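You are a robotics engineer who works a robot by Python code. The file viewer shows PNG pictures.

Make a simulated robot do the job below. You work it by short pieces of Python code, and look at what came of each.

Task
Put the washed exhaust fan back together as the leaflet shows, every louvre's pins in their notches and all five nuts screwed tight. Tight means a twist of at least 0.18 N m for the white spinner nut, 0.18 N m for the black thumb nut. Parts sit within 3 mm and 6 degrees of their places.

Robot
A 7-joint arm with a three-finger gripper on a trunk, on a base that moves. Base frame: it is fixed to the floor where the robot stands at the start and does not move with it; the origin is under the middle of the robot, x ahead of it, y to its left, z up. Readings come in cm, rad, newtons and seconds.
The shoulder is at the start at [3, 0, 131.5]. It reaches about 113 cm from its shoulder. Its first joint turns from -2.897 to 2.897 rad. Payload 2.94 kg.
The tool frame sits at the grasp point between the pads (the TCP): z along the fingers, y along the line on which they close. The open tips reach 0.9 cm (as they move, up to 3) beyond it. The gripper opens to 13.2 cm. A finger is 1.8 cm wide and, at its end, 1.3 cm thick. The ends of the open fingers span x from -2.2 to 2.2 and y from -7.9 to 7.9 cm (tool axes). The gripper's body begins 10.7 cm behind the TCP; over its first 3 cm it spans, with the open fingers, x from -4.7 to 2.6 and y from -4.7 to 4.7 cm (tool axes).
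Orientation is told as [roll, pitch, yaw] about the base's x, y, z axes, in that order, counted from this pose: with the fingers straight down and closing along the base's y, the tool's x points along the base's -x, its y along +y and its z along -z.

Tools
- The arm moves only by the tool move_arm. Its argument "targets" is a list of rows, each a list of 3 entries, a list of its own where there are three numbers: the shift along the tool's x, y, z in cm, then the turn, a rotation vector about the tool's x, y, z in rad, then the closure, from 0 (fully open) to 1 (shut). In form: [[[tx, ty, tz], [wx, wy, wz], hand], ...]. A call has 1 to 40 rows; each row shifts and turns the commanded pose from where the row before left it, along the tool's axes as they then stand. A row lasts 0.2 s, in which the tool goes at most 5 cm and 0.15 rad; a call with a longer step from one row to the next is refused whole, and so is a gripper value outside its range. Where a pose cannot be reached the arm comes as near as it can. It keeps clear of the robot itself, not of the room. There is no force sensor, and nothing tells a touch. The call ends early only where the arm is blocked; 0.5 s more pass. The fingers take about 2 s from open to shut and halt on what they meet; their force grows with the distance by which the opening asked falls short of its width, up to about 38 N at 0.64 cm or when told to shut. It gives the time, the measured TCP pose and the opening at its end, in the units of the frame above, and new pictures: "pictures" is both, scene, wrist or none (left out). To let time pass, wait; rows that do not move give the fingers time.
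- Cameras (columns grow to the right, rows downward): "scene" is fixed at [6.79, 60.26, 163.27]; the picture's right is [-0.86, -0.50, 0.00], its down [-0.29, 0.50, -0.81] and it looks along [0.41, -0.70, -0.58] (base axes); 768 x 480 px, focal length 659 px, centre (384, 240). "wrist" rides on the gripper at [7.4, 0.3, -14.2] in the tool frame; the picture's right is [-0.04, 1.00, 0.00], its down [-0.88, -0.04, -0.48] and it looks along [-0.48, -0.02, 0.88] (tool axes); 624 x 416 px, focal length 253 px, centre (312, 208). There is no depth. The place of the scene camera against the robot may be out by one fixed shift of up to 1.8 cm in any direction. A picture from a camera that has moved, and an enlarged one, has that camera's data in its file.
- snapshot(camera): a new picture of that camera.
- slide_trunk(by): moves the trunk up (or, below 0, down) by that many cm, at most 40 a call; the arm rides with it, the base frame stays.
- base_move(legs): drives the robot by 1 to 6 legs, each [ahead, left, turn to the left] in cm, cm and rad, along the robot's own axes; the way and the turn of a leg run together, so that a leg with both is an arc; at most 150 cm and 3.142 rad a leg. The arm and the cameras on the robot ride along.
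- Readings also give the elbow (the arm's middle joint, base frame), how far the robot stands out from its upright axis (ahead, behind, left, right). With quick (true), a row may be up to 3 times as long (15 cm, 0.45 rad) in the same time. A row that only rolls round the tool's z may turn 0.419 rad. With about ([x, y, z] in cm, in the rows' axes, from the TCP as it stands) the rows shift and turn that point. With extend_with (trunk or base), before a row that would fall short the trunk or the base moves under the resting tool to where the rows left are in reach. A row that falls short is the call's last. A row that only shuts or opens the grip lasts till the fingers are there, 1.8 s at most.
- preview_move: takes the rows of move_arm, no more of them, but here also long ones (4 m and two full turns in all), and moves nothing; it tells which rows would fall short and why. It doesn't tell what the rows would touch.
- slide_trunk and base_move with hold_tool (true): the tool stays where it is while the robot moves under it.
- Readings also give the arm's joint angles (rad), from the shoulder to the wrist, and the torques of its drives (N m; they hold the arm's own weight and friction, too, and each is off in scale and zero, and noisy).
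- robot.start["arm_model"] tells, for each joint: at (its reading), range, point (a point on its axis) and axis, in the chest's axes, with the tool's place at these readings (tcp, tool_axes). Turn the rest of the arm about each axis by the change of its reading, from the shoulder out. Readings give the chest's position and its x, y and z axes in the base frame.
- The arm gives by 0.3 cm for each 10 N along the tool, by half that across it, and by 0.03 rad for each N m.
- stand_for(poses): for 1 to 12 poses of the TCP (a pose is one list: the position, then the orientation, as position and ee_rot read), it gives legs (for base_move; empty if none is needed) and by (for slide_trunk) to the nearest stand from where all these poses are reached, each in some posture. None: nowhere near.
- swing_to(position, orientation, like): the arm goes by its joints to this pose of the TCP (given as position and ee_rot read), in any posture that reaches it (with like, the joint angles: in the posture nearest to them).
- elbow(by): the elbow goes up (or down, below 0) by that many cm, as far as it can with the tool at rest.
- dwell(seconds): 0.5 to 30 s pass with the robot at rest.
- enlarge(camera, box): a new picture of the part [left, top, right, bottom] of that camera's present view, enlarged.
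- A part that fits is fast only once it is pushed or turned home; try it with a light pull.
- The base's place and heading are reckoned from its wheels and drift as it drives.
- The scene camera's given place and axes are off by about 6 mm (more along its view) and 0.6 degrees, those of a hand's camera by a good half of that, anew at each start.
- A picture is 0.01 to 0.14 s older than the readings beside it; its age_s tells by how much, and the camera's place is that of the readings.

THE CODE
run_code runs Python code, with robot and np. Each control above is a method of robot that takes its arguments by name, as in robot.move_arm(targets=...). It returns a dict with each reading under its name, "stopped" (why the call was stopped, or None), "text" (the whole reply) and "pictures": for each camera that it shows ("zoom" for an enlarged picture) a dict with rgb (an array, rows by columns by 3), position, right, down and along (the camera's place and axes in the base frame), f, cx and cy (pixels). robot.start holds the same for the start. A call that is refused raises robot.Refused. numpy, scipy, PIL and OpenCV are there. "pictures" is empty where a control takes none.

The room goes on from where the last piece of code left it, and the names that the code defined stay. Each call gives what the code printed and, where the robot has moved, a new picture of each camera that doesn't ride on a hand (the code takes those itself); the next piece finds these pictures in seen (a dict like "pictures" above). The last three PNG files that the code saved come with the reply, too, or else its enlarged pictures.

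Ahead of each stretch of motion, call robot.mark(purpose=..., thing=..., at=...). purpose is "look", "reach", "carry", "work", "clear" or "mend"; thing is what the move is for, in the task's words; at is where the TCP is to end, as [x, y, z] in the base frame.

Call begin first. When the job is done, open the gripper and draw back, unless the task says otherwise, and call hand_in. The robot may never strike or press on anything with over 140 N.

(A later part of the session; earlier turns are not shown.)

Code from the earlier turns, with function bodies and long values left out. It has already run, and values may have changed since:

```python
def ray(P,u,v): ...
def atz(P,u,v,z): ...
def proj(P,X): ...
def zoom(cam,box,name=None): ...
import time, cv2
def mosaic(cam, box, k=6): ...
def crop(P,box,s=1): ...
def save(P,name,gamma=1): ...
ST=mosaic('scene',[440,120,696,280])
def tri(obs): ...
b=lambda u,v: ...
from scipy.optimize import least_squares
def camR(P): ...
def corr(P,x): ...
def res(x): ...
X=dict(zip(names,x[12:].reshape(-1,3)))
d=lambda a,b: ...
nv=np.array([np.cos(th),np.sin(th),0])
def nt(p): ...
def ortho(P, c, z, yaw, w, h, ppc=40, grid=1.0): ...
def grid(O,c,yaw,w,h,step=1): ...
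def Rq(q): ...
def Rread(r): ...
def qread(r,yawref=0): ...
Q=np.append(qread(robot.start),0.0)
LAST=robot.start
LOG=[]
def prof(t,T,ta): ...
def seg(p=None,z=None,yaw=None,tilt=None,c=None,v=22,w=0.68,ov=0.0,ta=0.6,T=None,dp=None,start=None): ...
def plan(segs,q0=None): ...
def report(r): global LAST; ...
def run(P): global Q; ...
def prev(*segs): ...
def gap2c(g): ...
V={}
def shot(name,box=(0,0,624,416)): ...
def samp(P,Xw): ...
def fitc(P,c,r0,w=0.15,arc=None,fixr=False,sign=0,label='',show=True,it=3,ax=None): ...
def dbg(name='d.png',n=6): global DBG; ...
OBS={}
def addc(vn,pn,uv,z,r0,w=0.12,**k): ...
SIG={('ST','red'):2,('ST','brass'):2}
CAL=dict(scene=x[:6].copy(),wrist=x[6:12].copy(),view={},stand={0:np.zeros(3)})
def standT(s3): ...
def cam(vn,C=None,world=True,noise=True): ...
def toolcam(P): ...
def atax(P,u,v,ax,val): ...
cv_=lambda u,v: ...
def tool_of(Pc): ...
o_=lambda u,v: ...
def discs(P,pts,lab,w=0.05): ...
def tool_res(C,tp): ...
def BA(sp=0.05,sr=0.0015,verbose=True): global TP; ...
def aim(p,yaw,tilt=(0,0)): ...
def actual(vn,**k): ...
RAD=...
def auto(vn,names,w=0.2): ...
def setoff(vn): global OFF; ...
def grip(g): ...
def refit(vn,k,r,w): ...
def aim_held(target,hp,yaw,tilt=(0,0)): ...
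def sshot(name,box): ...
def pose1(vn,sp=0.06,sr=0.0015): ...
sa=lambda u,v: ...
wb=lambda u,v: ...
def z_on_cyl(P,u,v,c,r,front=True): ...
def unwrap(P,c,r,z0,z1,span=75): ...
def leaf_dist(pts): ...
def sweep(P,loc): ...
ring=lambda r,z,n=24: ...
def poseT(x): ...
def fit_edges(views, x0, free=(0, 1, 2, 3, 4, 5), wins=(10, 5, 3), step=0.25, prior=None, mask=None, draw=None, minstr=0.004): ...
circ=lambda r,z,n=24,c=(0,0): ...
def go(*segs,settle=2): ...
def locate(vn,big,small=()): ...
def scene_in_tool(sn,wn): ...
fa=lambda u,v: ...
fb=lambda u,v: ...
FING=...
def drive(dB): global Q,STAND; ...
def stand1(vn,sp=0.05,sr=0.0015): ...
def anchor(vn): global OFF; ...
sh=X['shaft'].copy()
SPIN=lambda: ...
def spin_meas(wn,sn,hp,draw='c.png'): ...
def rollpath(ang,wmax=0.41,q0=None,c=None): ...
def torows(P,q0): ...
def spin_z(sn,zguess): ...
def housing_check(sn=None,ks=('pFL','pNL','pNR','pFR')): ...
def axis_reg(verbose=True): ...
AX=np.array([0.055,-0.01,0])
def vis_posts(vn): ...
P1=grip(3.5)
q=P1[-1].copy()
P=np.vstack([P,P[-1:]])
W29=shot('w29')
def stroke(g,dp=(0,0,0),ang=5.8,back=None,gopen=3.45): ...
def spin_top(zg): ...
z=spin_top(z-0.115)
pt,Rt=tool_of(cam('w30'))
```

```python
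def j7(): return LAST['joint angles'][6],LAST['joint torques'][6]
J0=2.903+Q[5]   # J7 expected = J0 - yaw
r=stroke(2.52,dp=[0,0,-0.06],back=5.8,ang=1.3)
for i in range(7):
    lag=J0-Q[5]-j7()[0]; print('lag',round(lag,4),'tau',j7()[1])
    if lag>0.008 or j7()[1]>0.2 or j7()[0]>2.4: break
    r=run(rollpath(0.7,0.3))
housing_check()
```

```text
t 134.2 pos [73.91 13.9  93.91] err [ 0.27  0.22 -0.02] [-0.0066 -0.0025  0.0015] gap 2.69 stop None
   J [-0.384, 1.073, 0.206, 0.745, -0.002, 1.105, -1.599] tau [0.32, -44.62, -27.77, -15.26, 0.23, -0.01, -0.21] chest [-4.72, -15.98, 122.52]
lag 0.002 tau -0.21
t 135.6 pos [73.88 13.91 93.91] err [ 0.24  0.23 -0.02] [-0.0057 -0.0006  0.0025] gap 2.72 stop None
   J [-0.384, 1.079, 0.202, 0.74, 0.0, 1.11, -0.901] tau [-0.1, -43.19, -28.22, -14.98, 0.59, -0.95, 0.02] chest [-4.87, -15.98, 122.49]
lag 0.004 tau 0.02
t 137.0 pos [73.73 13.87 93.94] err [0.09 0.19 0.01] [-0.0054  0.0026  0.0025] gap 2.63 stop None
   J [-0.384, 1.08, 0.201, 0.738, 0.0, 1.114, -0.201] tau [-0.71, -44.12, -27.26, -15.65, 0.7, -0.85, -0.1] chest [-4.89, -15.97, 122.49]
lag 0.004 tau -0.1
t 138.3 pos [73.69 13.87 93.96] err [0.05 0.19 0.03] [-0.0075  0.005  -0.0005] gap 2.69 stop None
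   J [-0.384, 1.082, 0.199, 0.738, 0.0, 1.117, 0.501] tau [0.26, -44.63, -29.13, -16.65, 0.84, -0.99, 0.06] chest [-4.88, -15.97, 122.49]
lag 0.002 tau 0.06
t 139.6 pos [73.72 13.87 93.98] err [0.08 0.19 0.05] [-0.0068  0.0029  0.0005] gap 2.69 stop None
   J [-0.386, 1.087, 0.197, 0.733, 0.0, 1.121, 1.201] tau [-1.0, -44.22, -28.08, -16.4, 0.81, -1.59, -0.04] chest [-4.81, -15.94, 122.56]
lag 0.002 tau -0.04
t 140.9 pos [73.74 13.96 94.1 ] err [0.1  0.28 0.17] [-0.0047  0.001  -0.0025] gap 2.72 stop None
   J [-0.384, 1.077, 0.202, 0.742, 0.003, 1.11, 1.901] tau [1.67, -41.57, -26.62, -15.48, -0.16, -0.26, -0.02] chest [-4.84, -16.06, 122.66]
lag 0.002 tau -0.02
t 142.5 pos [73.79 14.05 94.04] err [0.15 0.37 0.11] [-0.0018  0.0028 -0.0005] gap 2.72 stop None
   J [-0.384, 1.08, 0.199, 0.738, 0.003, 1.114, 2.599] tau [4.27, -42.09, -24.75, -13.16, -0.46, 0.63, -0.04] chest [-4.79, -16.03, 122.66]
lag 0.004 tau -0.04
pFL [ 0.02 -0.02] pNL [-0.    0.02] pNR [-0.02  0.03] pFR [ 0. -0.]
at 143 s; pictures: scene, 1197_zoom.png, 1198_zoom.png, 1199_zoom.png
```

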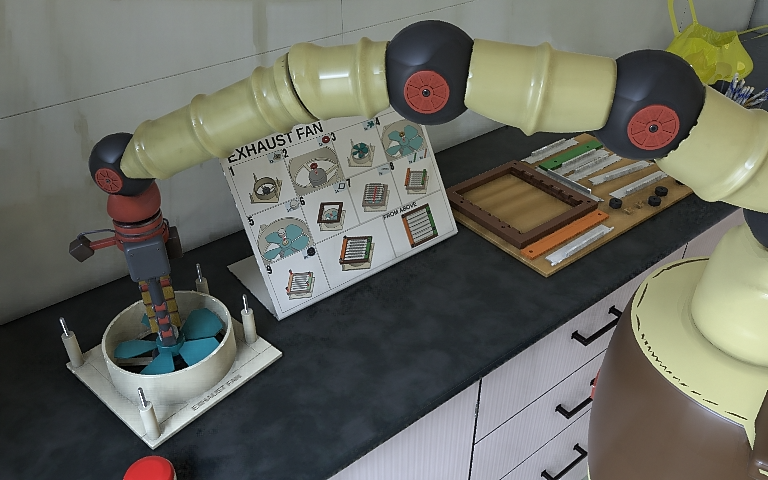

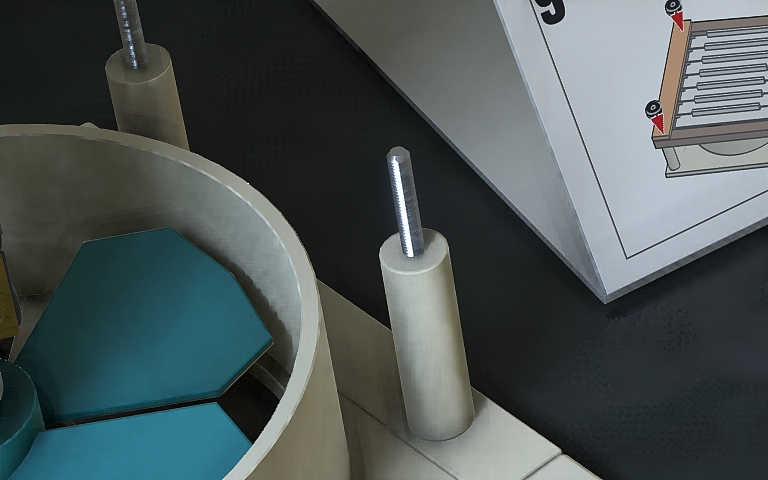

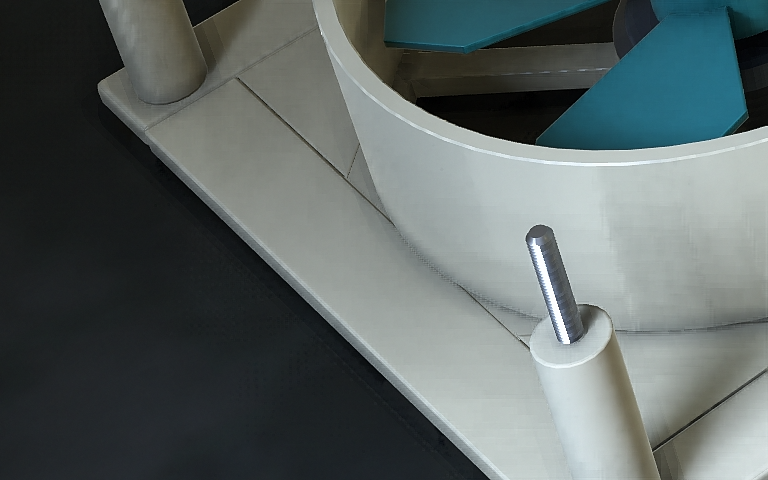

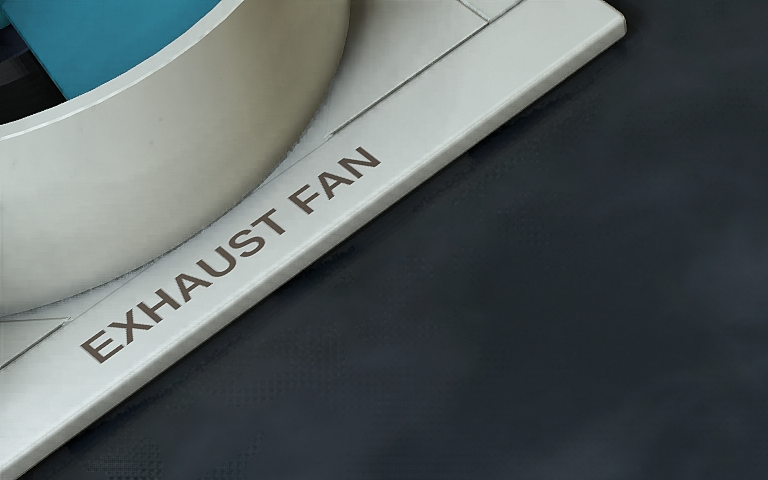

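```python
W31=shot('w31'); b_,s_=vis_posts('w31'); print(b_,s_); locate('w31',b_,s_); DBG=[]
S31=sshot('S31',[110,290,238,370]); pt,Rt=tool_of(cam('w31')); p=spin_meas('w31','S31',np.array([0.05,0.0,pt[2]-92.22]))
c,r_,e=fitc(cam('w31'),[sh[0],sh[1],92.22],1.095,0.12,show=False); o,d_=ray(cam('w31'),*proj(cam('w31'),c)); print('w31',o+d_*((sh-o)[:2]@d_[:2])/(d_[:2]@d_[:2]))
c,r_,e=fitc(cam('w30'),[sh[0],sh[1],92.29],1.095,0.12,show=False); o,d_=ray(cam('w30'),*proj(cam('w30'),c)); print('w30',o+d_*((sh-o)[:2]@d_[:2])/(d_[:2]@d_[:2]))
def enh(P,box,s):
    im=crop(P,box,s)['rgb'].astype(np.float32).mean(2); g=np.log(im+10); g=cv2.GaussianBlur(g,(0,0),2.5)-cv2.GaussianBlur(g,(0,0),20); return np.clip(128+g*2500,0,255).astype(np.uint8)
save(np.hstack([enh(V[v],[1740,950,2000,1260],2.5) for v in('w30','w31')]),'a.png')
save(np.hstack([crop(V[v],[1740,950,2000,1260],2.5)['rgb'] for v in('w30','w31')]),'b.png')
```

```text
['pNL', 'pNR'] ['sNL']
pNL [-0.14  0.26  0.  ] 0.908 | pNR [-0.16  0.12  0.  ] 0.909 | 
w31 noise [ 0.0386 -0.1757 -0.0927 -0.0009 -0.001   0.0013] res {'pNL': 0.5, 'pNR': 0.5}
sNL [-0.01  0.01  0.  ]
w31 noise [ 0.0388 -0.178  -0.1024 -0.001  -0.0009  0.0012] res {'pNL': 0.5, 'pNR': 0.4, 'sNL': 0.1}
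off [ 0.0006  0.0353  0.0612 -0.0052  0.0013  0.0044]
top [73.652 13.672 92.25 ] vs shaft [0.007 0.004 0.387] gap 0.008 in tool [-0.034  0.038  1.741]
w31 [73.64861843 13.66544872 92.24141748]
w30 [73.63764534 13.6803309  92.26848812]
at 143 s; pictures: c.png, a.png, b.png
```

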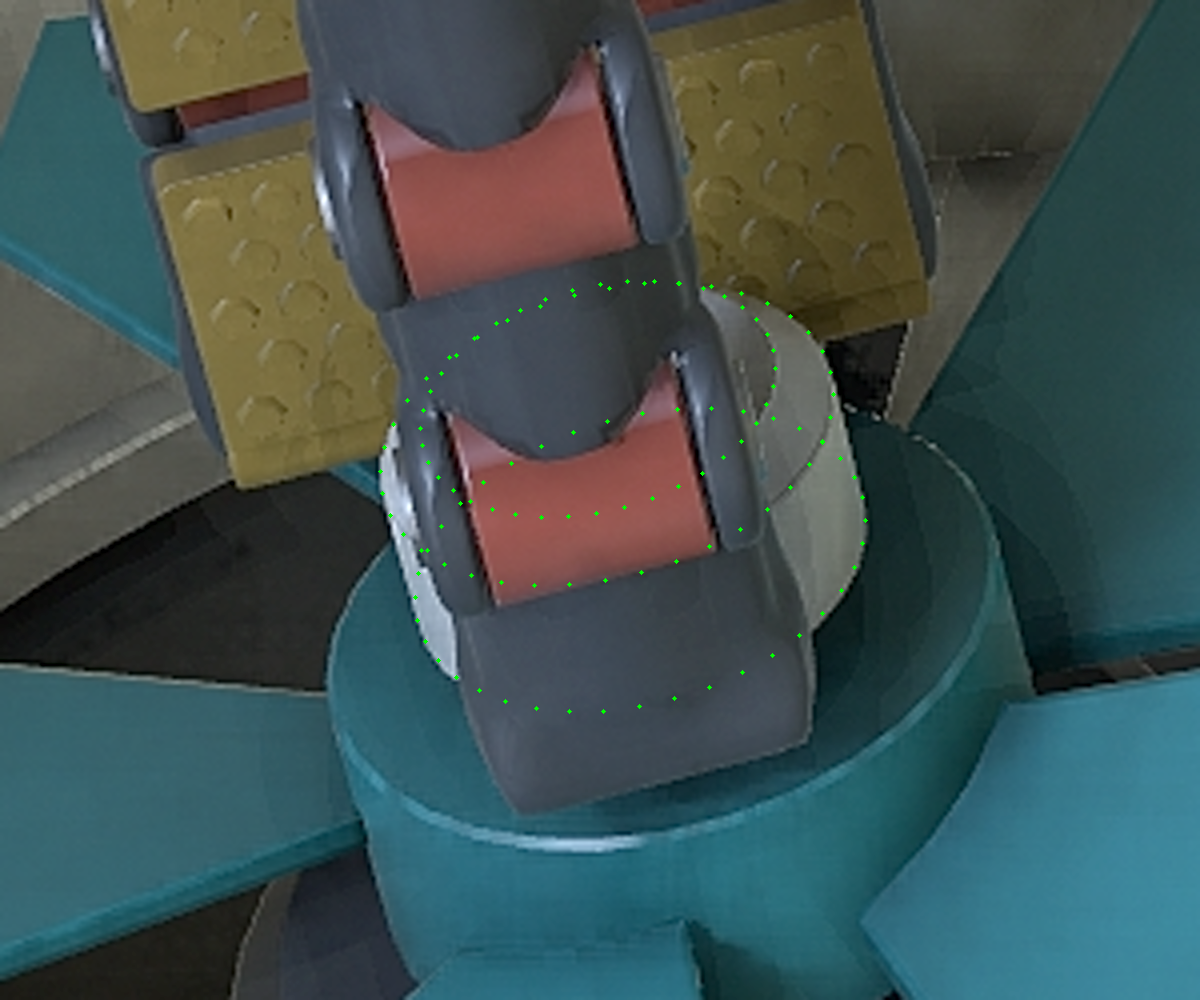

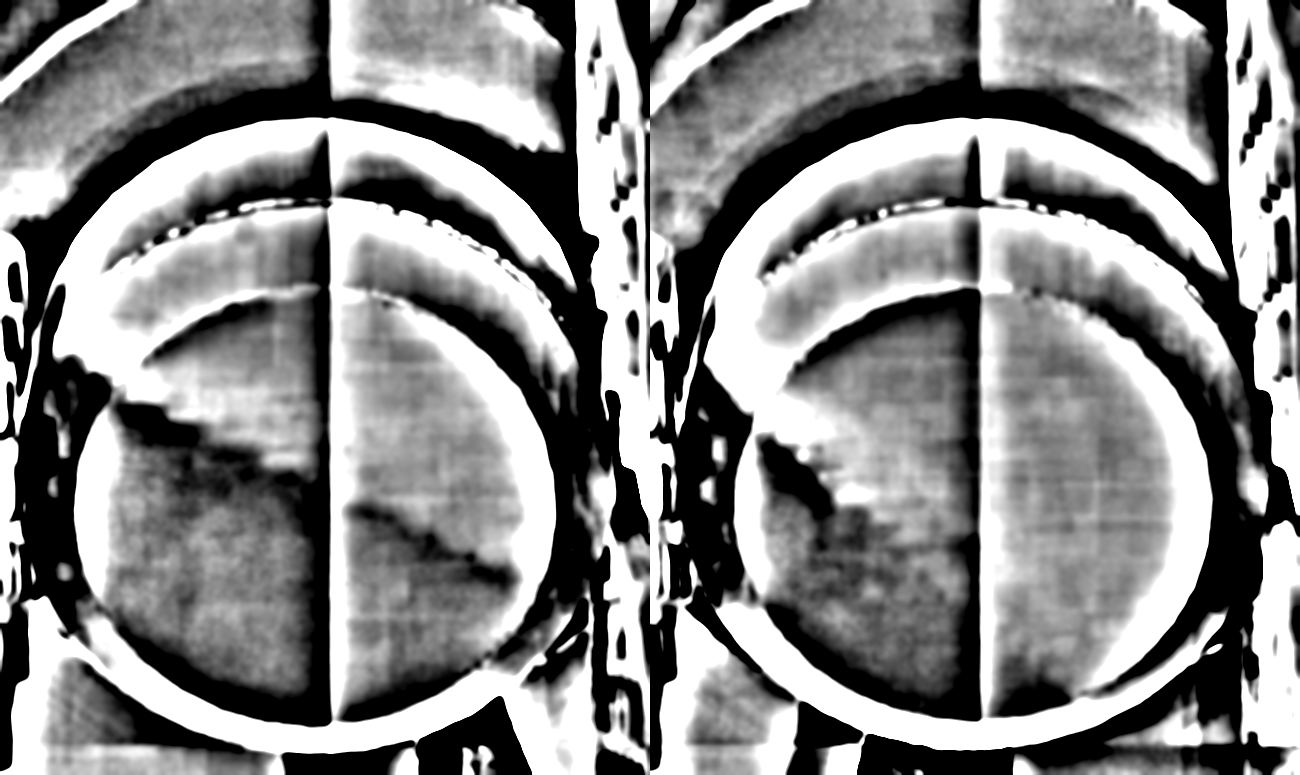

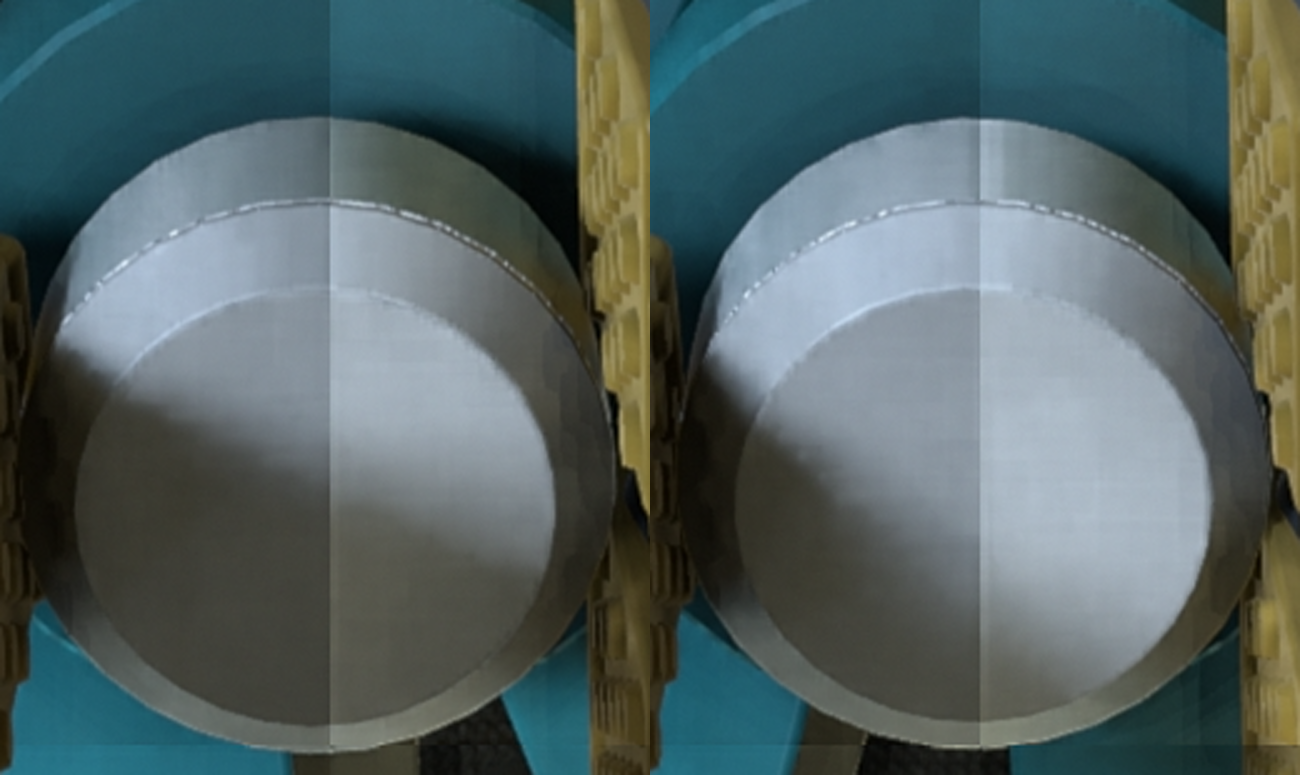

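```python
r=run(grip(2.0)); print('lag',round(J0-Q[5]-j7()[0],4))
q=Q.copy(); q[5]-=0.1; r=run(q[None]); print('lag',round(J0-Q[5]-j7()[0],4),'tau',j7()[1])
housing_check()
W32=shot('w32',(260,138,364,207)); save(crop(W32,[150,80,480,416],2.5),'b.png')
```

```text
t 143.3 pos [73.79 14.04 94.04] err [0.15 0.36 0.11] [-0.0024  0.0021  0.0025] gap 2.72 stop None
   J [-0.382, 1.079, 0.201, 0.74, 0.007, 1.112, 2.594] tau [3.93, -39.73, -24.58, -13.1, -0.5, 0.7, -0.17] chest [-4.74, -15.92, 122.68]
lag 0.009
t 143.9 pos [73.85 13.92 93.87] err [ 0.21  0.24 -0.06] [-0.0019  0.0066  0.0075] gap 2.67 stop None
   J [-0.382, 1.082, 0.199, 0.737, 0.007, 1.117, 2.688] tau [3.6, -41.01, -24.68, -13.08, -0.52, 0.3, 0.33] chest [-4.74, -15.96, 122.68]
lag 0.015 tau 0.33
pFL [ 0.02 -0.02] pNL [-0.    0.02] pNR [-0.01  0.03] pFR [ 0. -0.]
at 144 s; pictures: scene, b.png
```

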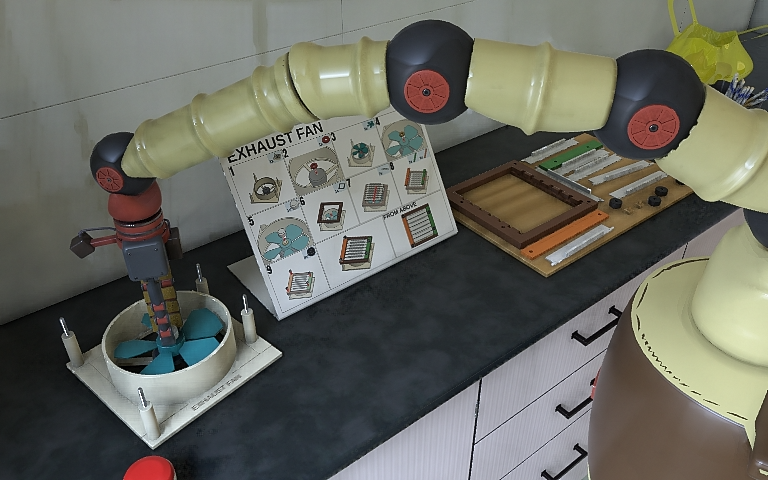

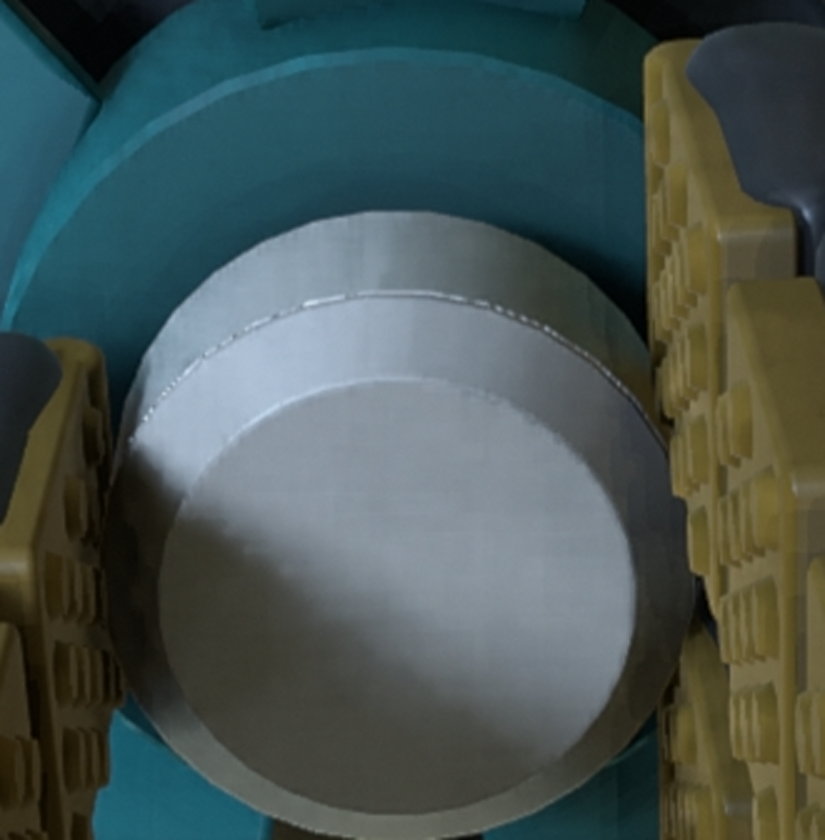

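```python
r=robot.dwell(seconds=0.5); report(r); print('lag',round(J0-Q[5]-j7()[0],4))
print([l[1]['joint torques'][6] for l in LOG[:-2]]); print(np.mean([l[1]['joint torques'][6] for l in LOG[:-2]]),np.std([l[1]['joint torques'][6] for l in LOG[:-2]]))
H=(X['sFL']+X['sNL']+X['sFR']+X['sNR'])/4; e=X['sFL']-X['sNL']+X['sFR']-X['sNR']; hyaw=np.arctan2(e[1],e[0]); e2=X['sFL']+X['sNL']-X['sFR']-X['sNR']
print(H,np.degrees(hyaw),np.degrees(np.arctan2(e2[1],e2[0]))-90,X['shaft'],nt(H))
fm=(X['fh1']+X['fh2'])/2; fn=(X['fh3']+X['fh4'])/2; fc=(fm+fn)/2; e=X['fh2']-X['fh1']+X['fh4']-X['fh3']; fyaw=np.arctan2(e[1],e[0]); print(fc,nt(fc),np.degrees(fyaw))
O=ortho(cam('w8'),fc-9.5*np.array([-np.sin(fyaw),np.cos(fyaw),0]),X['fh1'][2],fyaw+np.pi/2,22,5,68); 
O2=ortho(cam('w15'),fc-9.5*np.array([-np.sin(fyaw),np.cos(fyaw),0]),X['fh1'][2],fyaw+np.pi/2,22,5,68)
O3=ortho(cam('w10'),fc-9.5*np.array([-np.sin(fyaw),np.cos(fyaw),0]),X['fh1'][2],fyaw+np.pi/2,22,5,68)
save(np.vstack([grid(o,0,0,22,5) for o in(O,O2,O3)]),'a.png',0.6)
save(crop(ST,[640,380,920,560],5),'b.png',0.6)
```

```text
t 144.4 pos [73.85 13.92 93.87] err [ 0.21  0.24 -0.06] [-0.0026  0.0059  0.0045] gap 2.67 stop None
   J [-0.382, 1.084, 0.197, 0.737, 0.007, 1.119, 2.691] tau [3.46, -40.74, -24.79, -12.01, -0.68, 0.16, 0.28] chest [-4.77, -15.94, 122.68]
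lag 0.012
[-0.01, -0.03, -0.07, -0.14, -0.02, -0.07, -0.02, -0.08, 0.03, -0.11, -0.01, -0.03, -0.12, -0.09, 0.02, -0.06, -0.09, -0.07, -0.07, -0.08, -0.14, -0.08, 0.0, 0.0, -0.07, -0.12, -0.08, 0.04, 0.04, -0.03, -0.04, -0.05, -0.12, -0.04, -0.16, -0.02, 0.07, -0.01, 0.01, -0.04, -0.16, -0.21, 0.02, -0.1, 0.06, -0.04, -0.02, -0.04, -0.17]
-0.053469387755102044 0.06179462430909915
[73.64621135 13.66870293 95.56050572] -10.415570390542781 -10.361123282291587 [73.64548002 13.6680988  91.86362696] [63.86 39.15 95.56]
[ 43.79130033 -57.05403965  87.44278594] [ 61.33 -37.57  87.44] -21.63692716898071
at 144 s; pictures: scene, a.png, b.png
```

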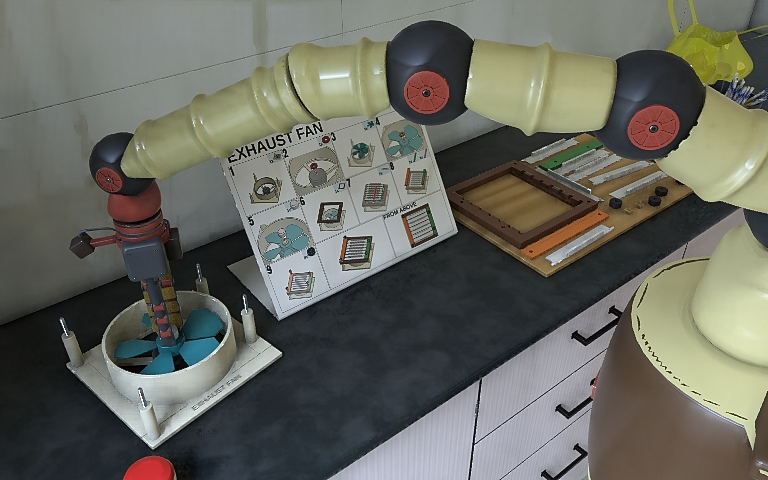

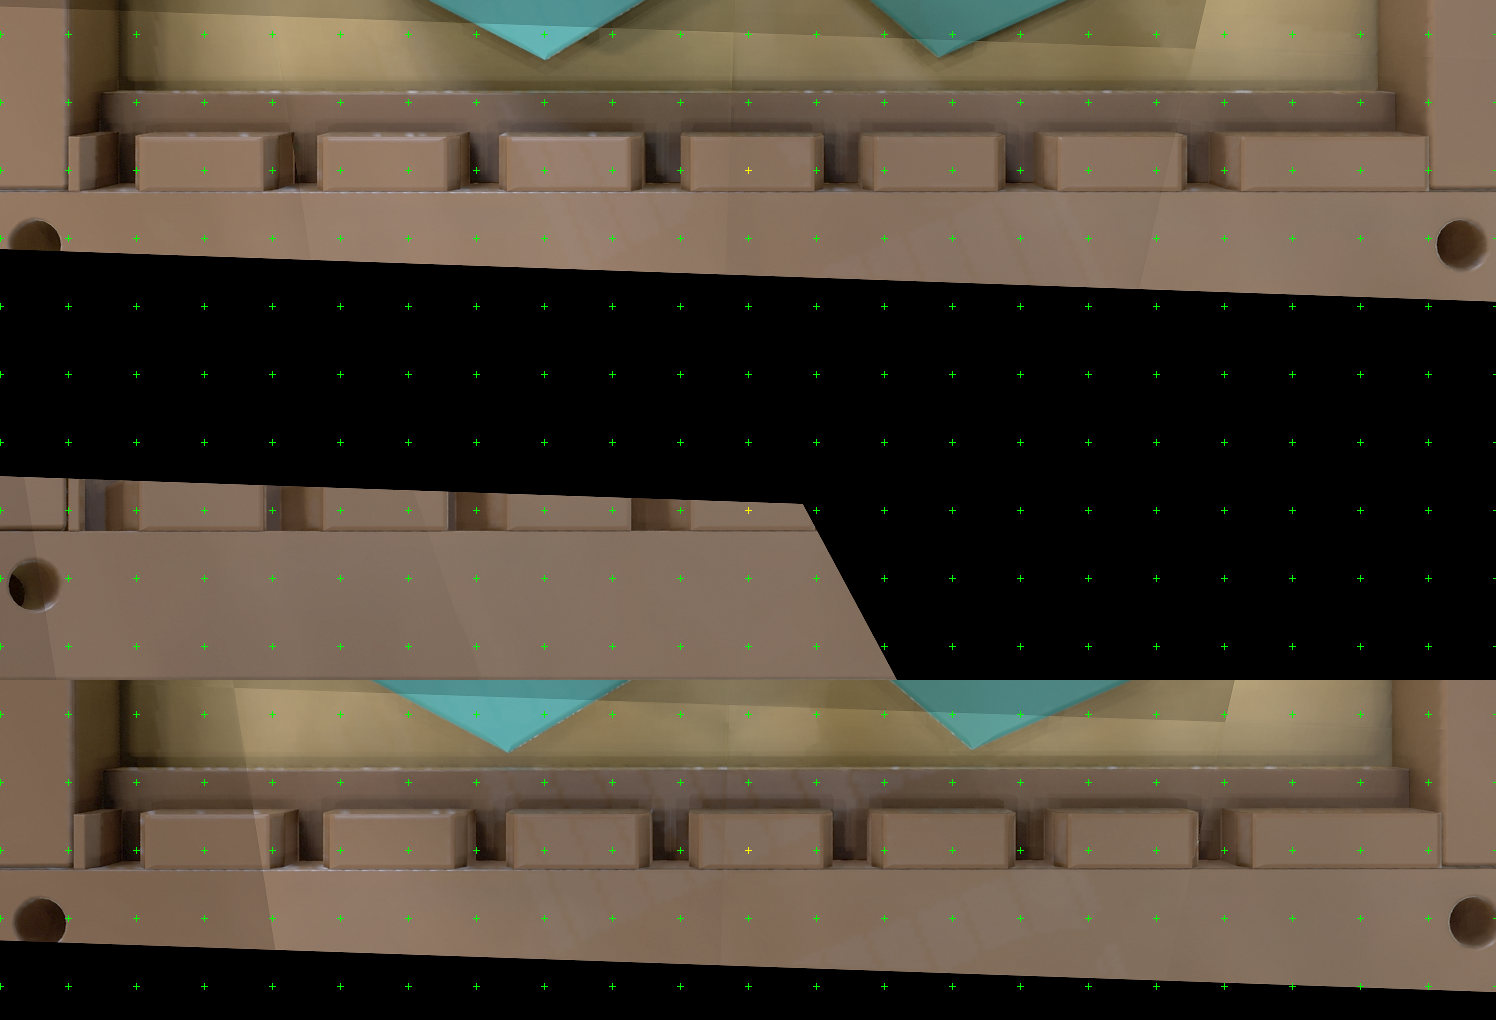

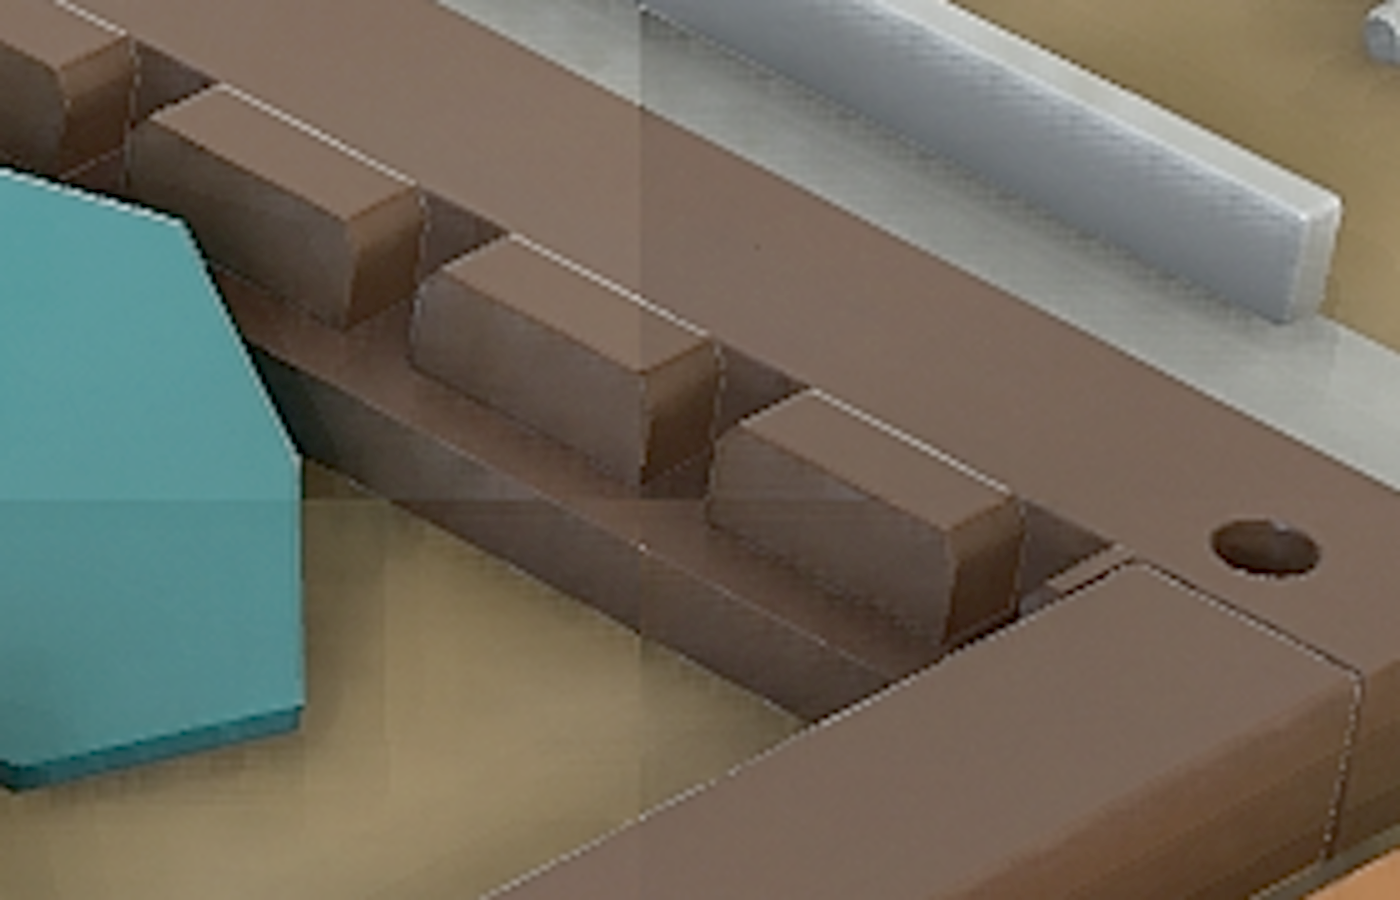

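```python
fy=np.array([np.cos(fyaw),np.sin(fyaw),0]); gp=fc+11.0*fy; yg=fyaw-np.pi/2
robot.mark(purpose='clear',thing='white spinner nut',at=[sh[0],sh[1],101.0])
r=run(grip(3.4))
OFF=np.array([-0.05,-0.05,0.0,-0.003,-0.001,0.002]); A=aim([gp[0],gp[1],91.8],yg)
segs=[seg(z=101.5,v=14),seg(dp=-4*nv,v=8,start=0.5),seg(p=(A['p']-13*nv)[:2],yaw=A['yaw'],tilt=A['tilt'],v=22,start=0.6),seg(dp=13*nv,v=14,ov=0.9),seg(z=A['p'][2],v=12,ov=1.0)]
P=prev(*segs); print(np.array([nt(p[:3]) for p in P[::2]])); cl=leaf_dist(sweep(P,FING)).min(1); print(cl.round(1))
p,e=tri([(cam('w22'),380*2.5,626*2.5),(cam('w27'),1530*2.5,130*2.5)]); print('timer~',nt(p))
if cl.min()>2.5:
    robot.mark(purpose='reach',thing='frame',at=[gp[0],gp[1],88.9])
    r=run(np.vstack([P,P[-1:]]))
    W33=shot('w33'); save(crop(W33,[0,0,3744,2496],0.4),'a.png',0.8)
```

```text
t 145.5 pos [73.79 13.93 93.96] err [0.15 0.25 0.03] [-0.0003 -0.0019 -0.0035] gap 3.37 stop None
   J [-0.384, 1.073, 0.206, 0.747, 0.007, 1.101, 2.702] tau [0.93, -41.73, -26.95, -14.2, 0.08, 0.23, -0.07] chest [-4.75, -15.97, 122.68]
29 rows
every row is in reach
[[ 63.84  39.17  94.21]
 [ 63.82  39.17  98.43]
 [ 61.93  36.79 101.47]
 [ 59.82  28.55 101.5 ]
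 [ 59.72  19.86 101.5 ]
 [ 59.67  11.17 101.5 ]
 [ 59.61   2.48 101.5 ]
 [ 59.56  -6.21 101.5 ]
 [ 59.5  -14.9  101.5 ]
 [ 59.45 -23.59 101.5 ]
 [ 60.61 -32.27 101.5 ]
 [ 65.68 -37.47 101.21]
 [ 70.9  -37.63  97.68]
 [ 72.36 -37.63  93.16]
 [ 72.36 -37.63  91.8 ]]
[13.  13.4 14.1 14.1 12.5  9.7  7.1  6.1  4.9  5.   5.   5.   5.1  5.2  5.2  5.3  5.3  5.4  5.4  6.9  9.6  9.4  8.2  6.4  5.7  5.7  5.7  5.7  5.7]
timer~ [44.15 50.51 90.97]
t 152.8 pos [ 54.03 -60.86  92.08] err [-0.04  0.2   0.28] [-0.0024 -0.0023 -0.0036] gap 3.37 stop None
   J [0.66, 0.763, 0.419, 1.112, 0.003, 0.843, 1.285] tau [0.74, -37.99, -24.63, -12.61, 0.1, 0.15, -0.16] chest [-5.07, -16.79, 122.61]
at 153 s; pictures: scene, a.png
```

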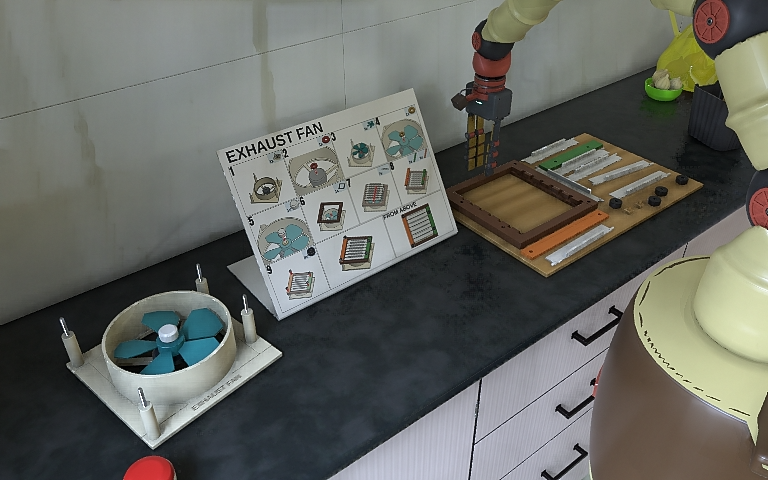

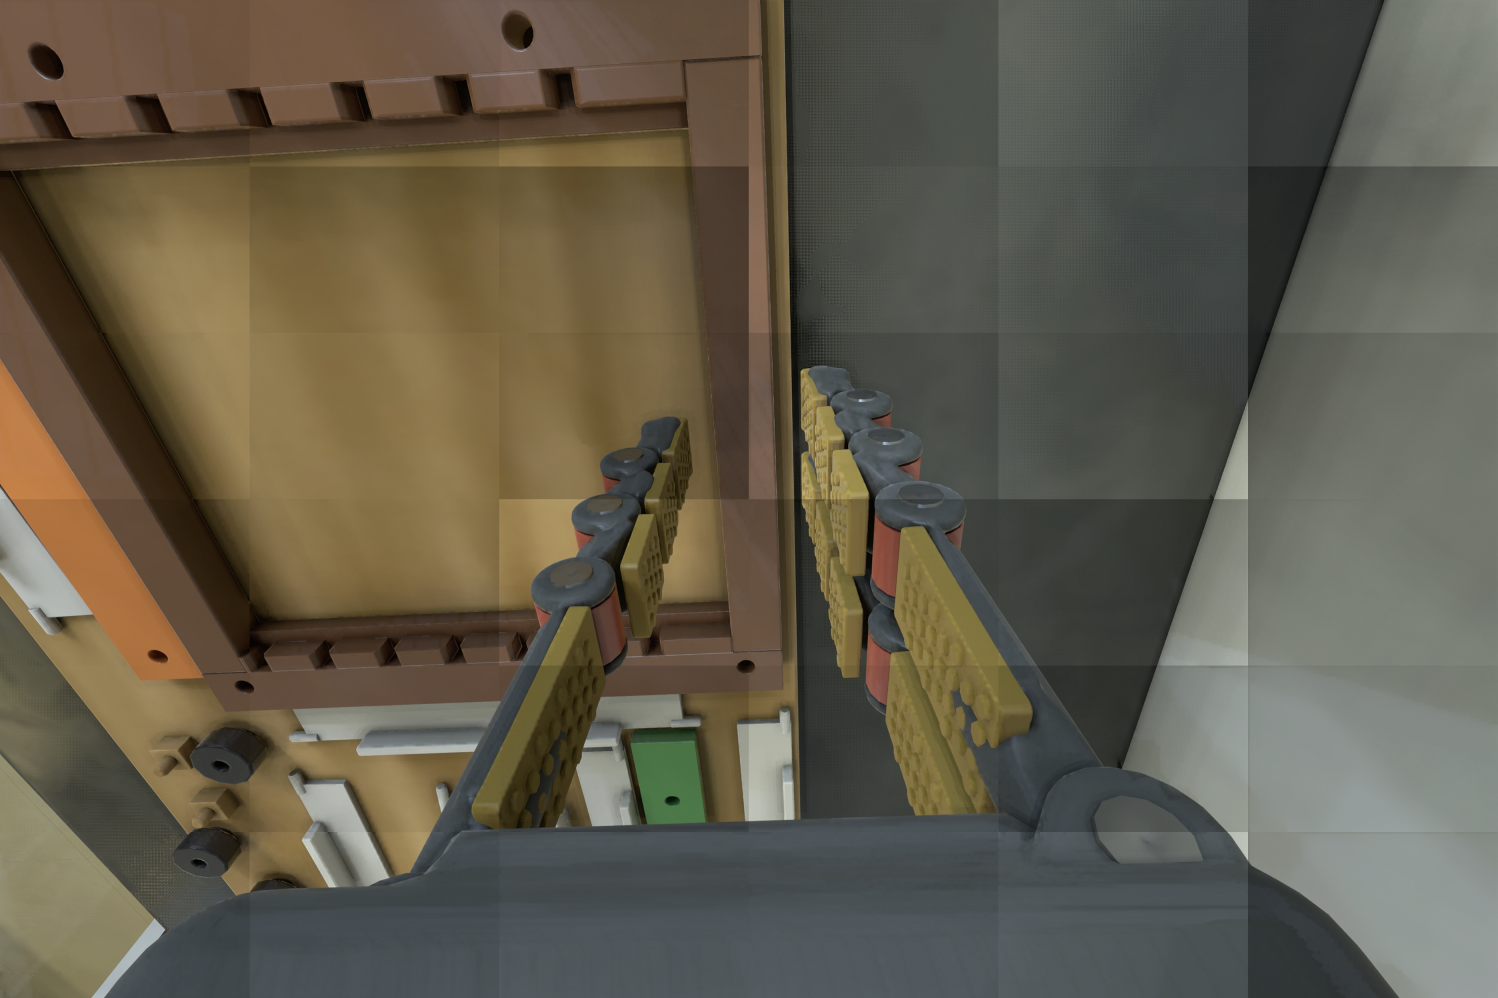

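```python
def pose1(vn,sp=(0.25,0.25,0.12),sr=(0.0015,0.0015,0.003),quiet=False):
    ps=[p for (v,p) in OBS if v==vn]; Xs=np.array([X[p] for p in ps]); UV=np.array([OBS[(vn,p)] for p in ps]); SG=np.array([SIG.get((vn,p),0.7) for p in ps])[:,None]
    def f(e):
        CAL['view'][vn]=e; return np.concatenate([e/np.r_[sp,sr],((proj(cam(vn),Xs)-UV)/SG).ravel()])
    s=least_squares(f,np.zeros(6),loss='soft_l1',f_scale=2,x_scale=[1,1,1,.03,.03,.03]); CAL['view'][vn]=s.x
    if not quiet: print(vn,'noise',s.x.round(4),'res',dict(zip(ps,np.linalg.norm(proj(cam(vn),Xs)-UV,axis=1).round(1).tolist())))
def findc(P,c,r,span=0.6):
    # coarse search for a circle of known radius near c, then refine
    an=np.radians(np.arange(0,360,10.)); dr=np.stack([np.cos(an),np.sin(an),0*an],-1); pp=np.linalg.norm(c-P['position'])/P['f']; dd=max(0.025,2*pp)
    g=np.arange(-span,span+1e-6,max(0.02,pp*1.2)); G=np.stack(np.meshgrid(g,g,[0]),-1).reshape(-1,3)+c
    Ia=np.log(samp(P,G[:,None]+(r-dd)*dr)+25); Ib=np.log(samp(P,G[:,None]+(r+dd)*dr)+25)
    sc=np.sqrt(np.minimum(np.linalg.norm(Ia-Ib,axis=2),0.6)).mean(1); return G[sc.argmax()]
def locate(vn,big,small=(),span=0.5):
    for k in [k for k in OBS if k[0]==vn]: OBS.pop(k)
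    CAL['view'].pop(vn,None); P=cam(vn)
    for k in big:
        r0=0.9 if k[0]=='p' else RAD[k]; c=findc(P,X[k],r0,span); c,r_,e=fitc(P,c,r0,0.06,label=vn+' '+k); OBS[(vn,k)]=proj(P,c); SIG[(vn,k)]=1.5 if k[0]=='p' else 0.8
    pose1(vn,quiet=bool(small))
    P=cam(vn)
    for k in small:
        c,r_,e=fitc(P,X[k],0.2,0.05,fixr=True,it=2,label=vn+' '+k); OBS[(vn,k)]=proj(P,c)
    if small: pose1(vn)
    print('off',(actual(vn)-V[vn]['Q'][:6]).round(4))
locate('w33',['fh1','fh2','fh3','fh4','or1','gr1']); dbg()
setoff('w33'); ZT=85.85
P=plan([seg(**aim_held([gp[0],gp[1],ZT+0.1],np.array([0.055,0,2.97]),yg),v=4)])
P=np.vstack([P,P[-1:],P[-1:]]); P[-1,6]=1.0
r=run(P)
W34=shot('w34'); save(crop(W34,[0,0,3744,2496],0.4),'a.png',0.8)
```

```text
w33 noise [ 0.0403 -0.2787  0.0704  0.0026  0.0014 -0.0019] res {'fh1': 0.9, 'fh2': 1.3, 'fh3': 0.6, 'fh4': 0.8, 'or1': 1.2, 'gr1': 0.4}
off [ 0.003  -0.1861  0.1578 -0.0007 -0.0034 -0.0017]
OFF [ 0.003  -0.1861  0.1578 -0.0007 -0.0034 -0.0017]
t 155.6 pos [ 53.89 -60.7   88.91] err [-0.1   0.28  0.15] [-0.0008  0.0042 -0.0103] gap 2.01 stop None
   J [0.654, 0.803, 0.429, 1.094, -0.007, 0.813, 1.297] tau [0.68, -37.76, -24.14, -11.69, -0.11, 0.2, -0.07] chest [-5.07, -16.81, 122.61]
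at 156 s; pictures: scene, d.png, a.png
```

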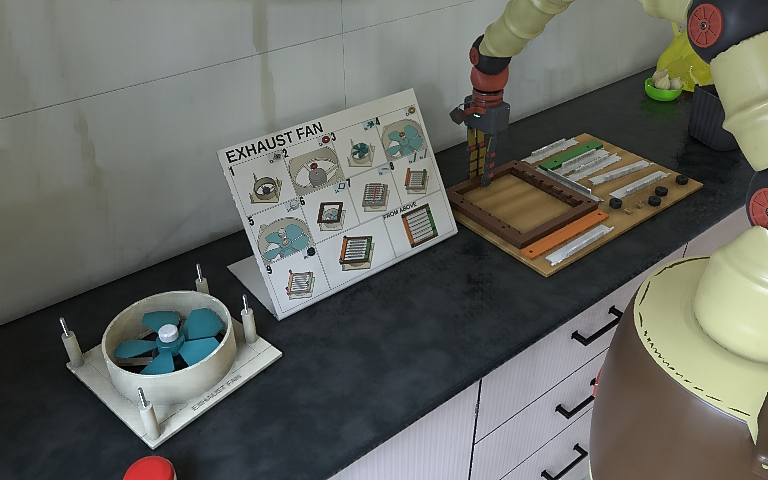

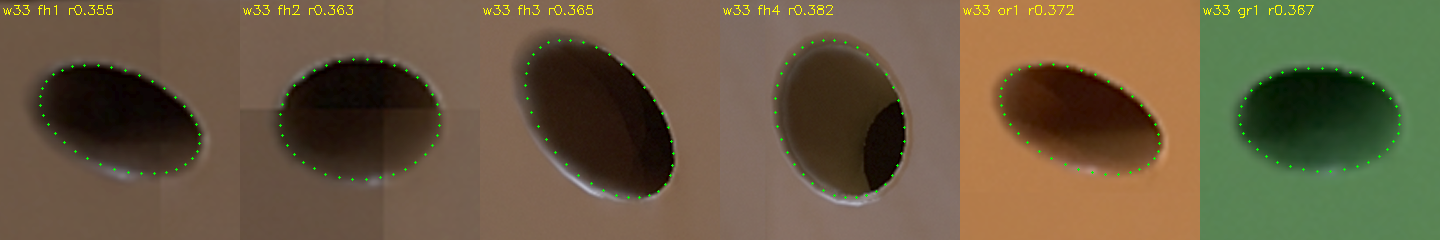

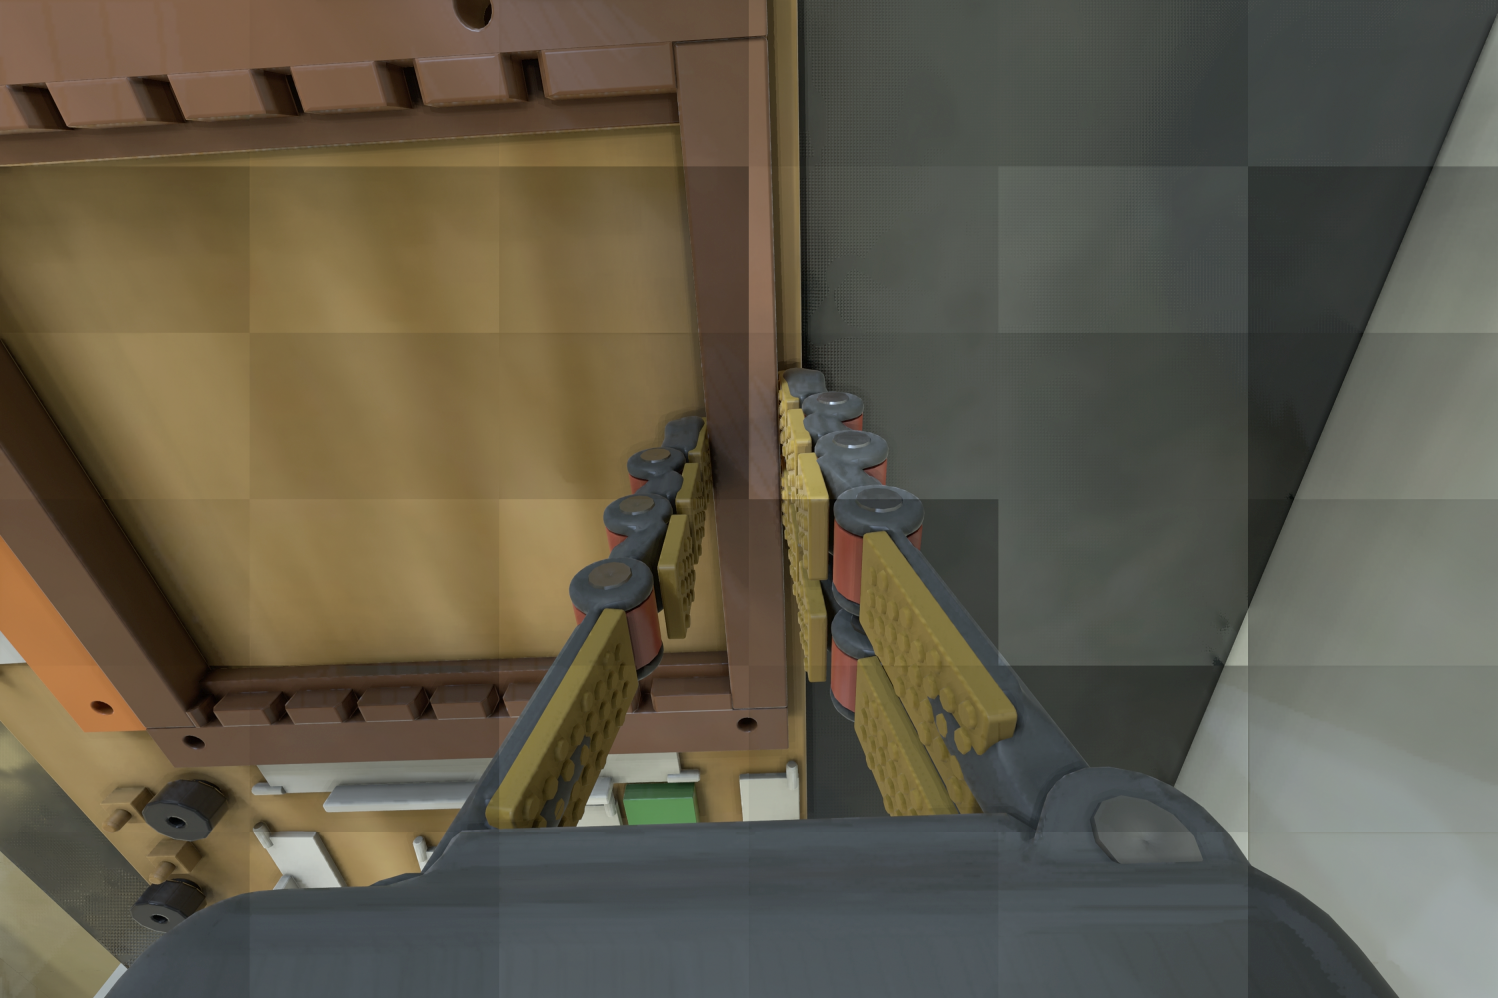

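```python
robot.mark(purpose='carry',thing='frame',at=[H[0]-11*np.cos(hyaw),H[1]-11*np.sin(hyaw),95.2])
r=go(seg(dp=[0,0,4.0],v=4),settle=1)
W35=shot('w35'); save(crop(W35,[0,0,3744,2496],0.4),'a.png',0.8)
S35=sshot('S35',[440,120,696,280]); save(S35,'c.png',0.8)
```

```text
t 157.4 pos [ 53.98 -60.76  93.06] err [-0.01  0.22  0.3 ] [-0.0055 -0.0047 -0.0093] gap 2.01 stop None
   J [0.654, 0.738, 0.421, 1.127, -0.003, 0.845, 1.293] tau [1.13, -38.0, -25.36, -13.25, -0.04, 0.22, -0.13] chest [-5.05, -16.82, 122.61]
at 157 s; pictures: scene, a.png, c.png
```

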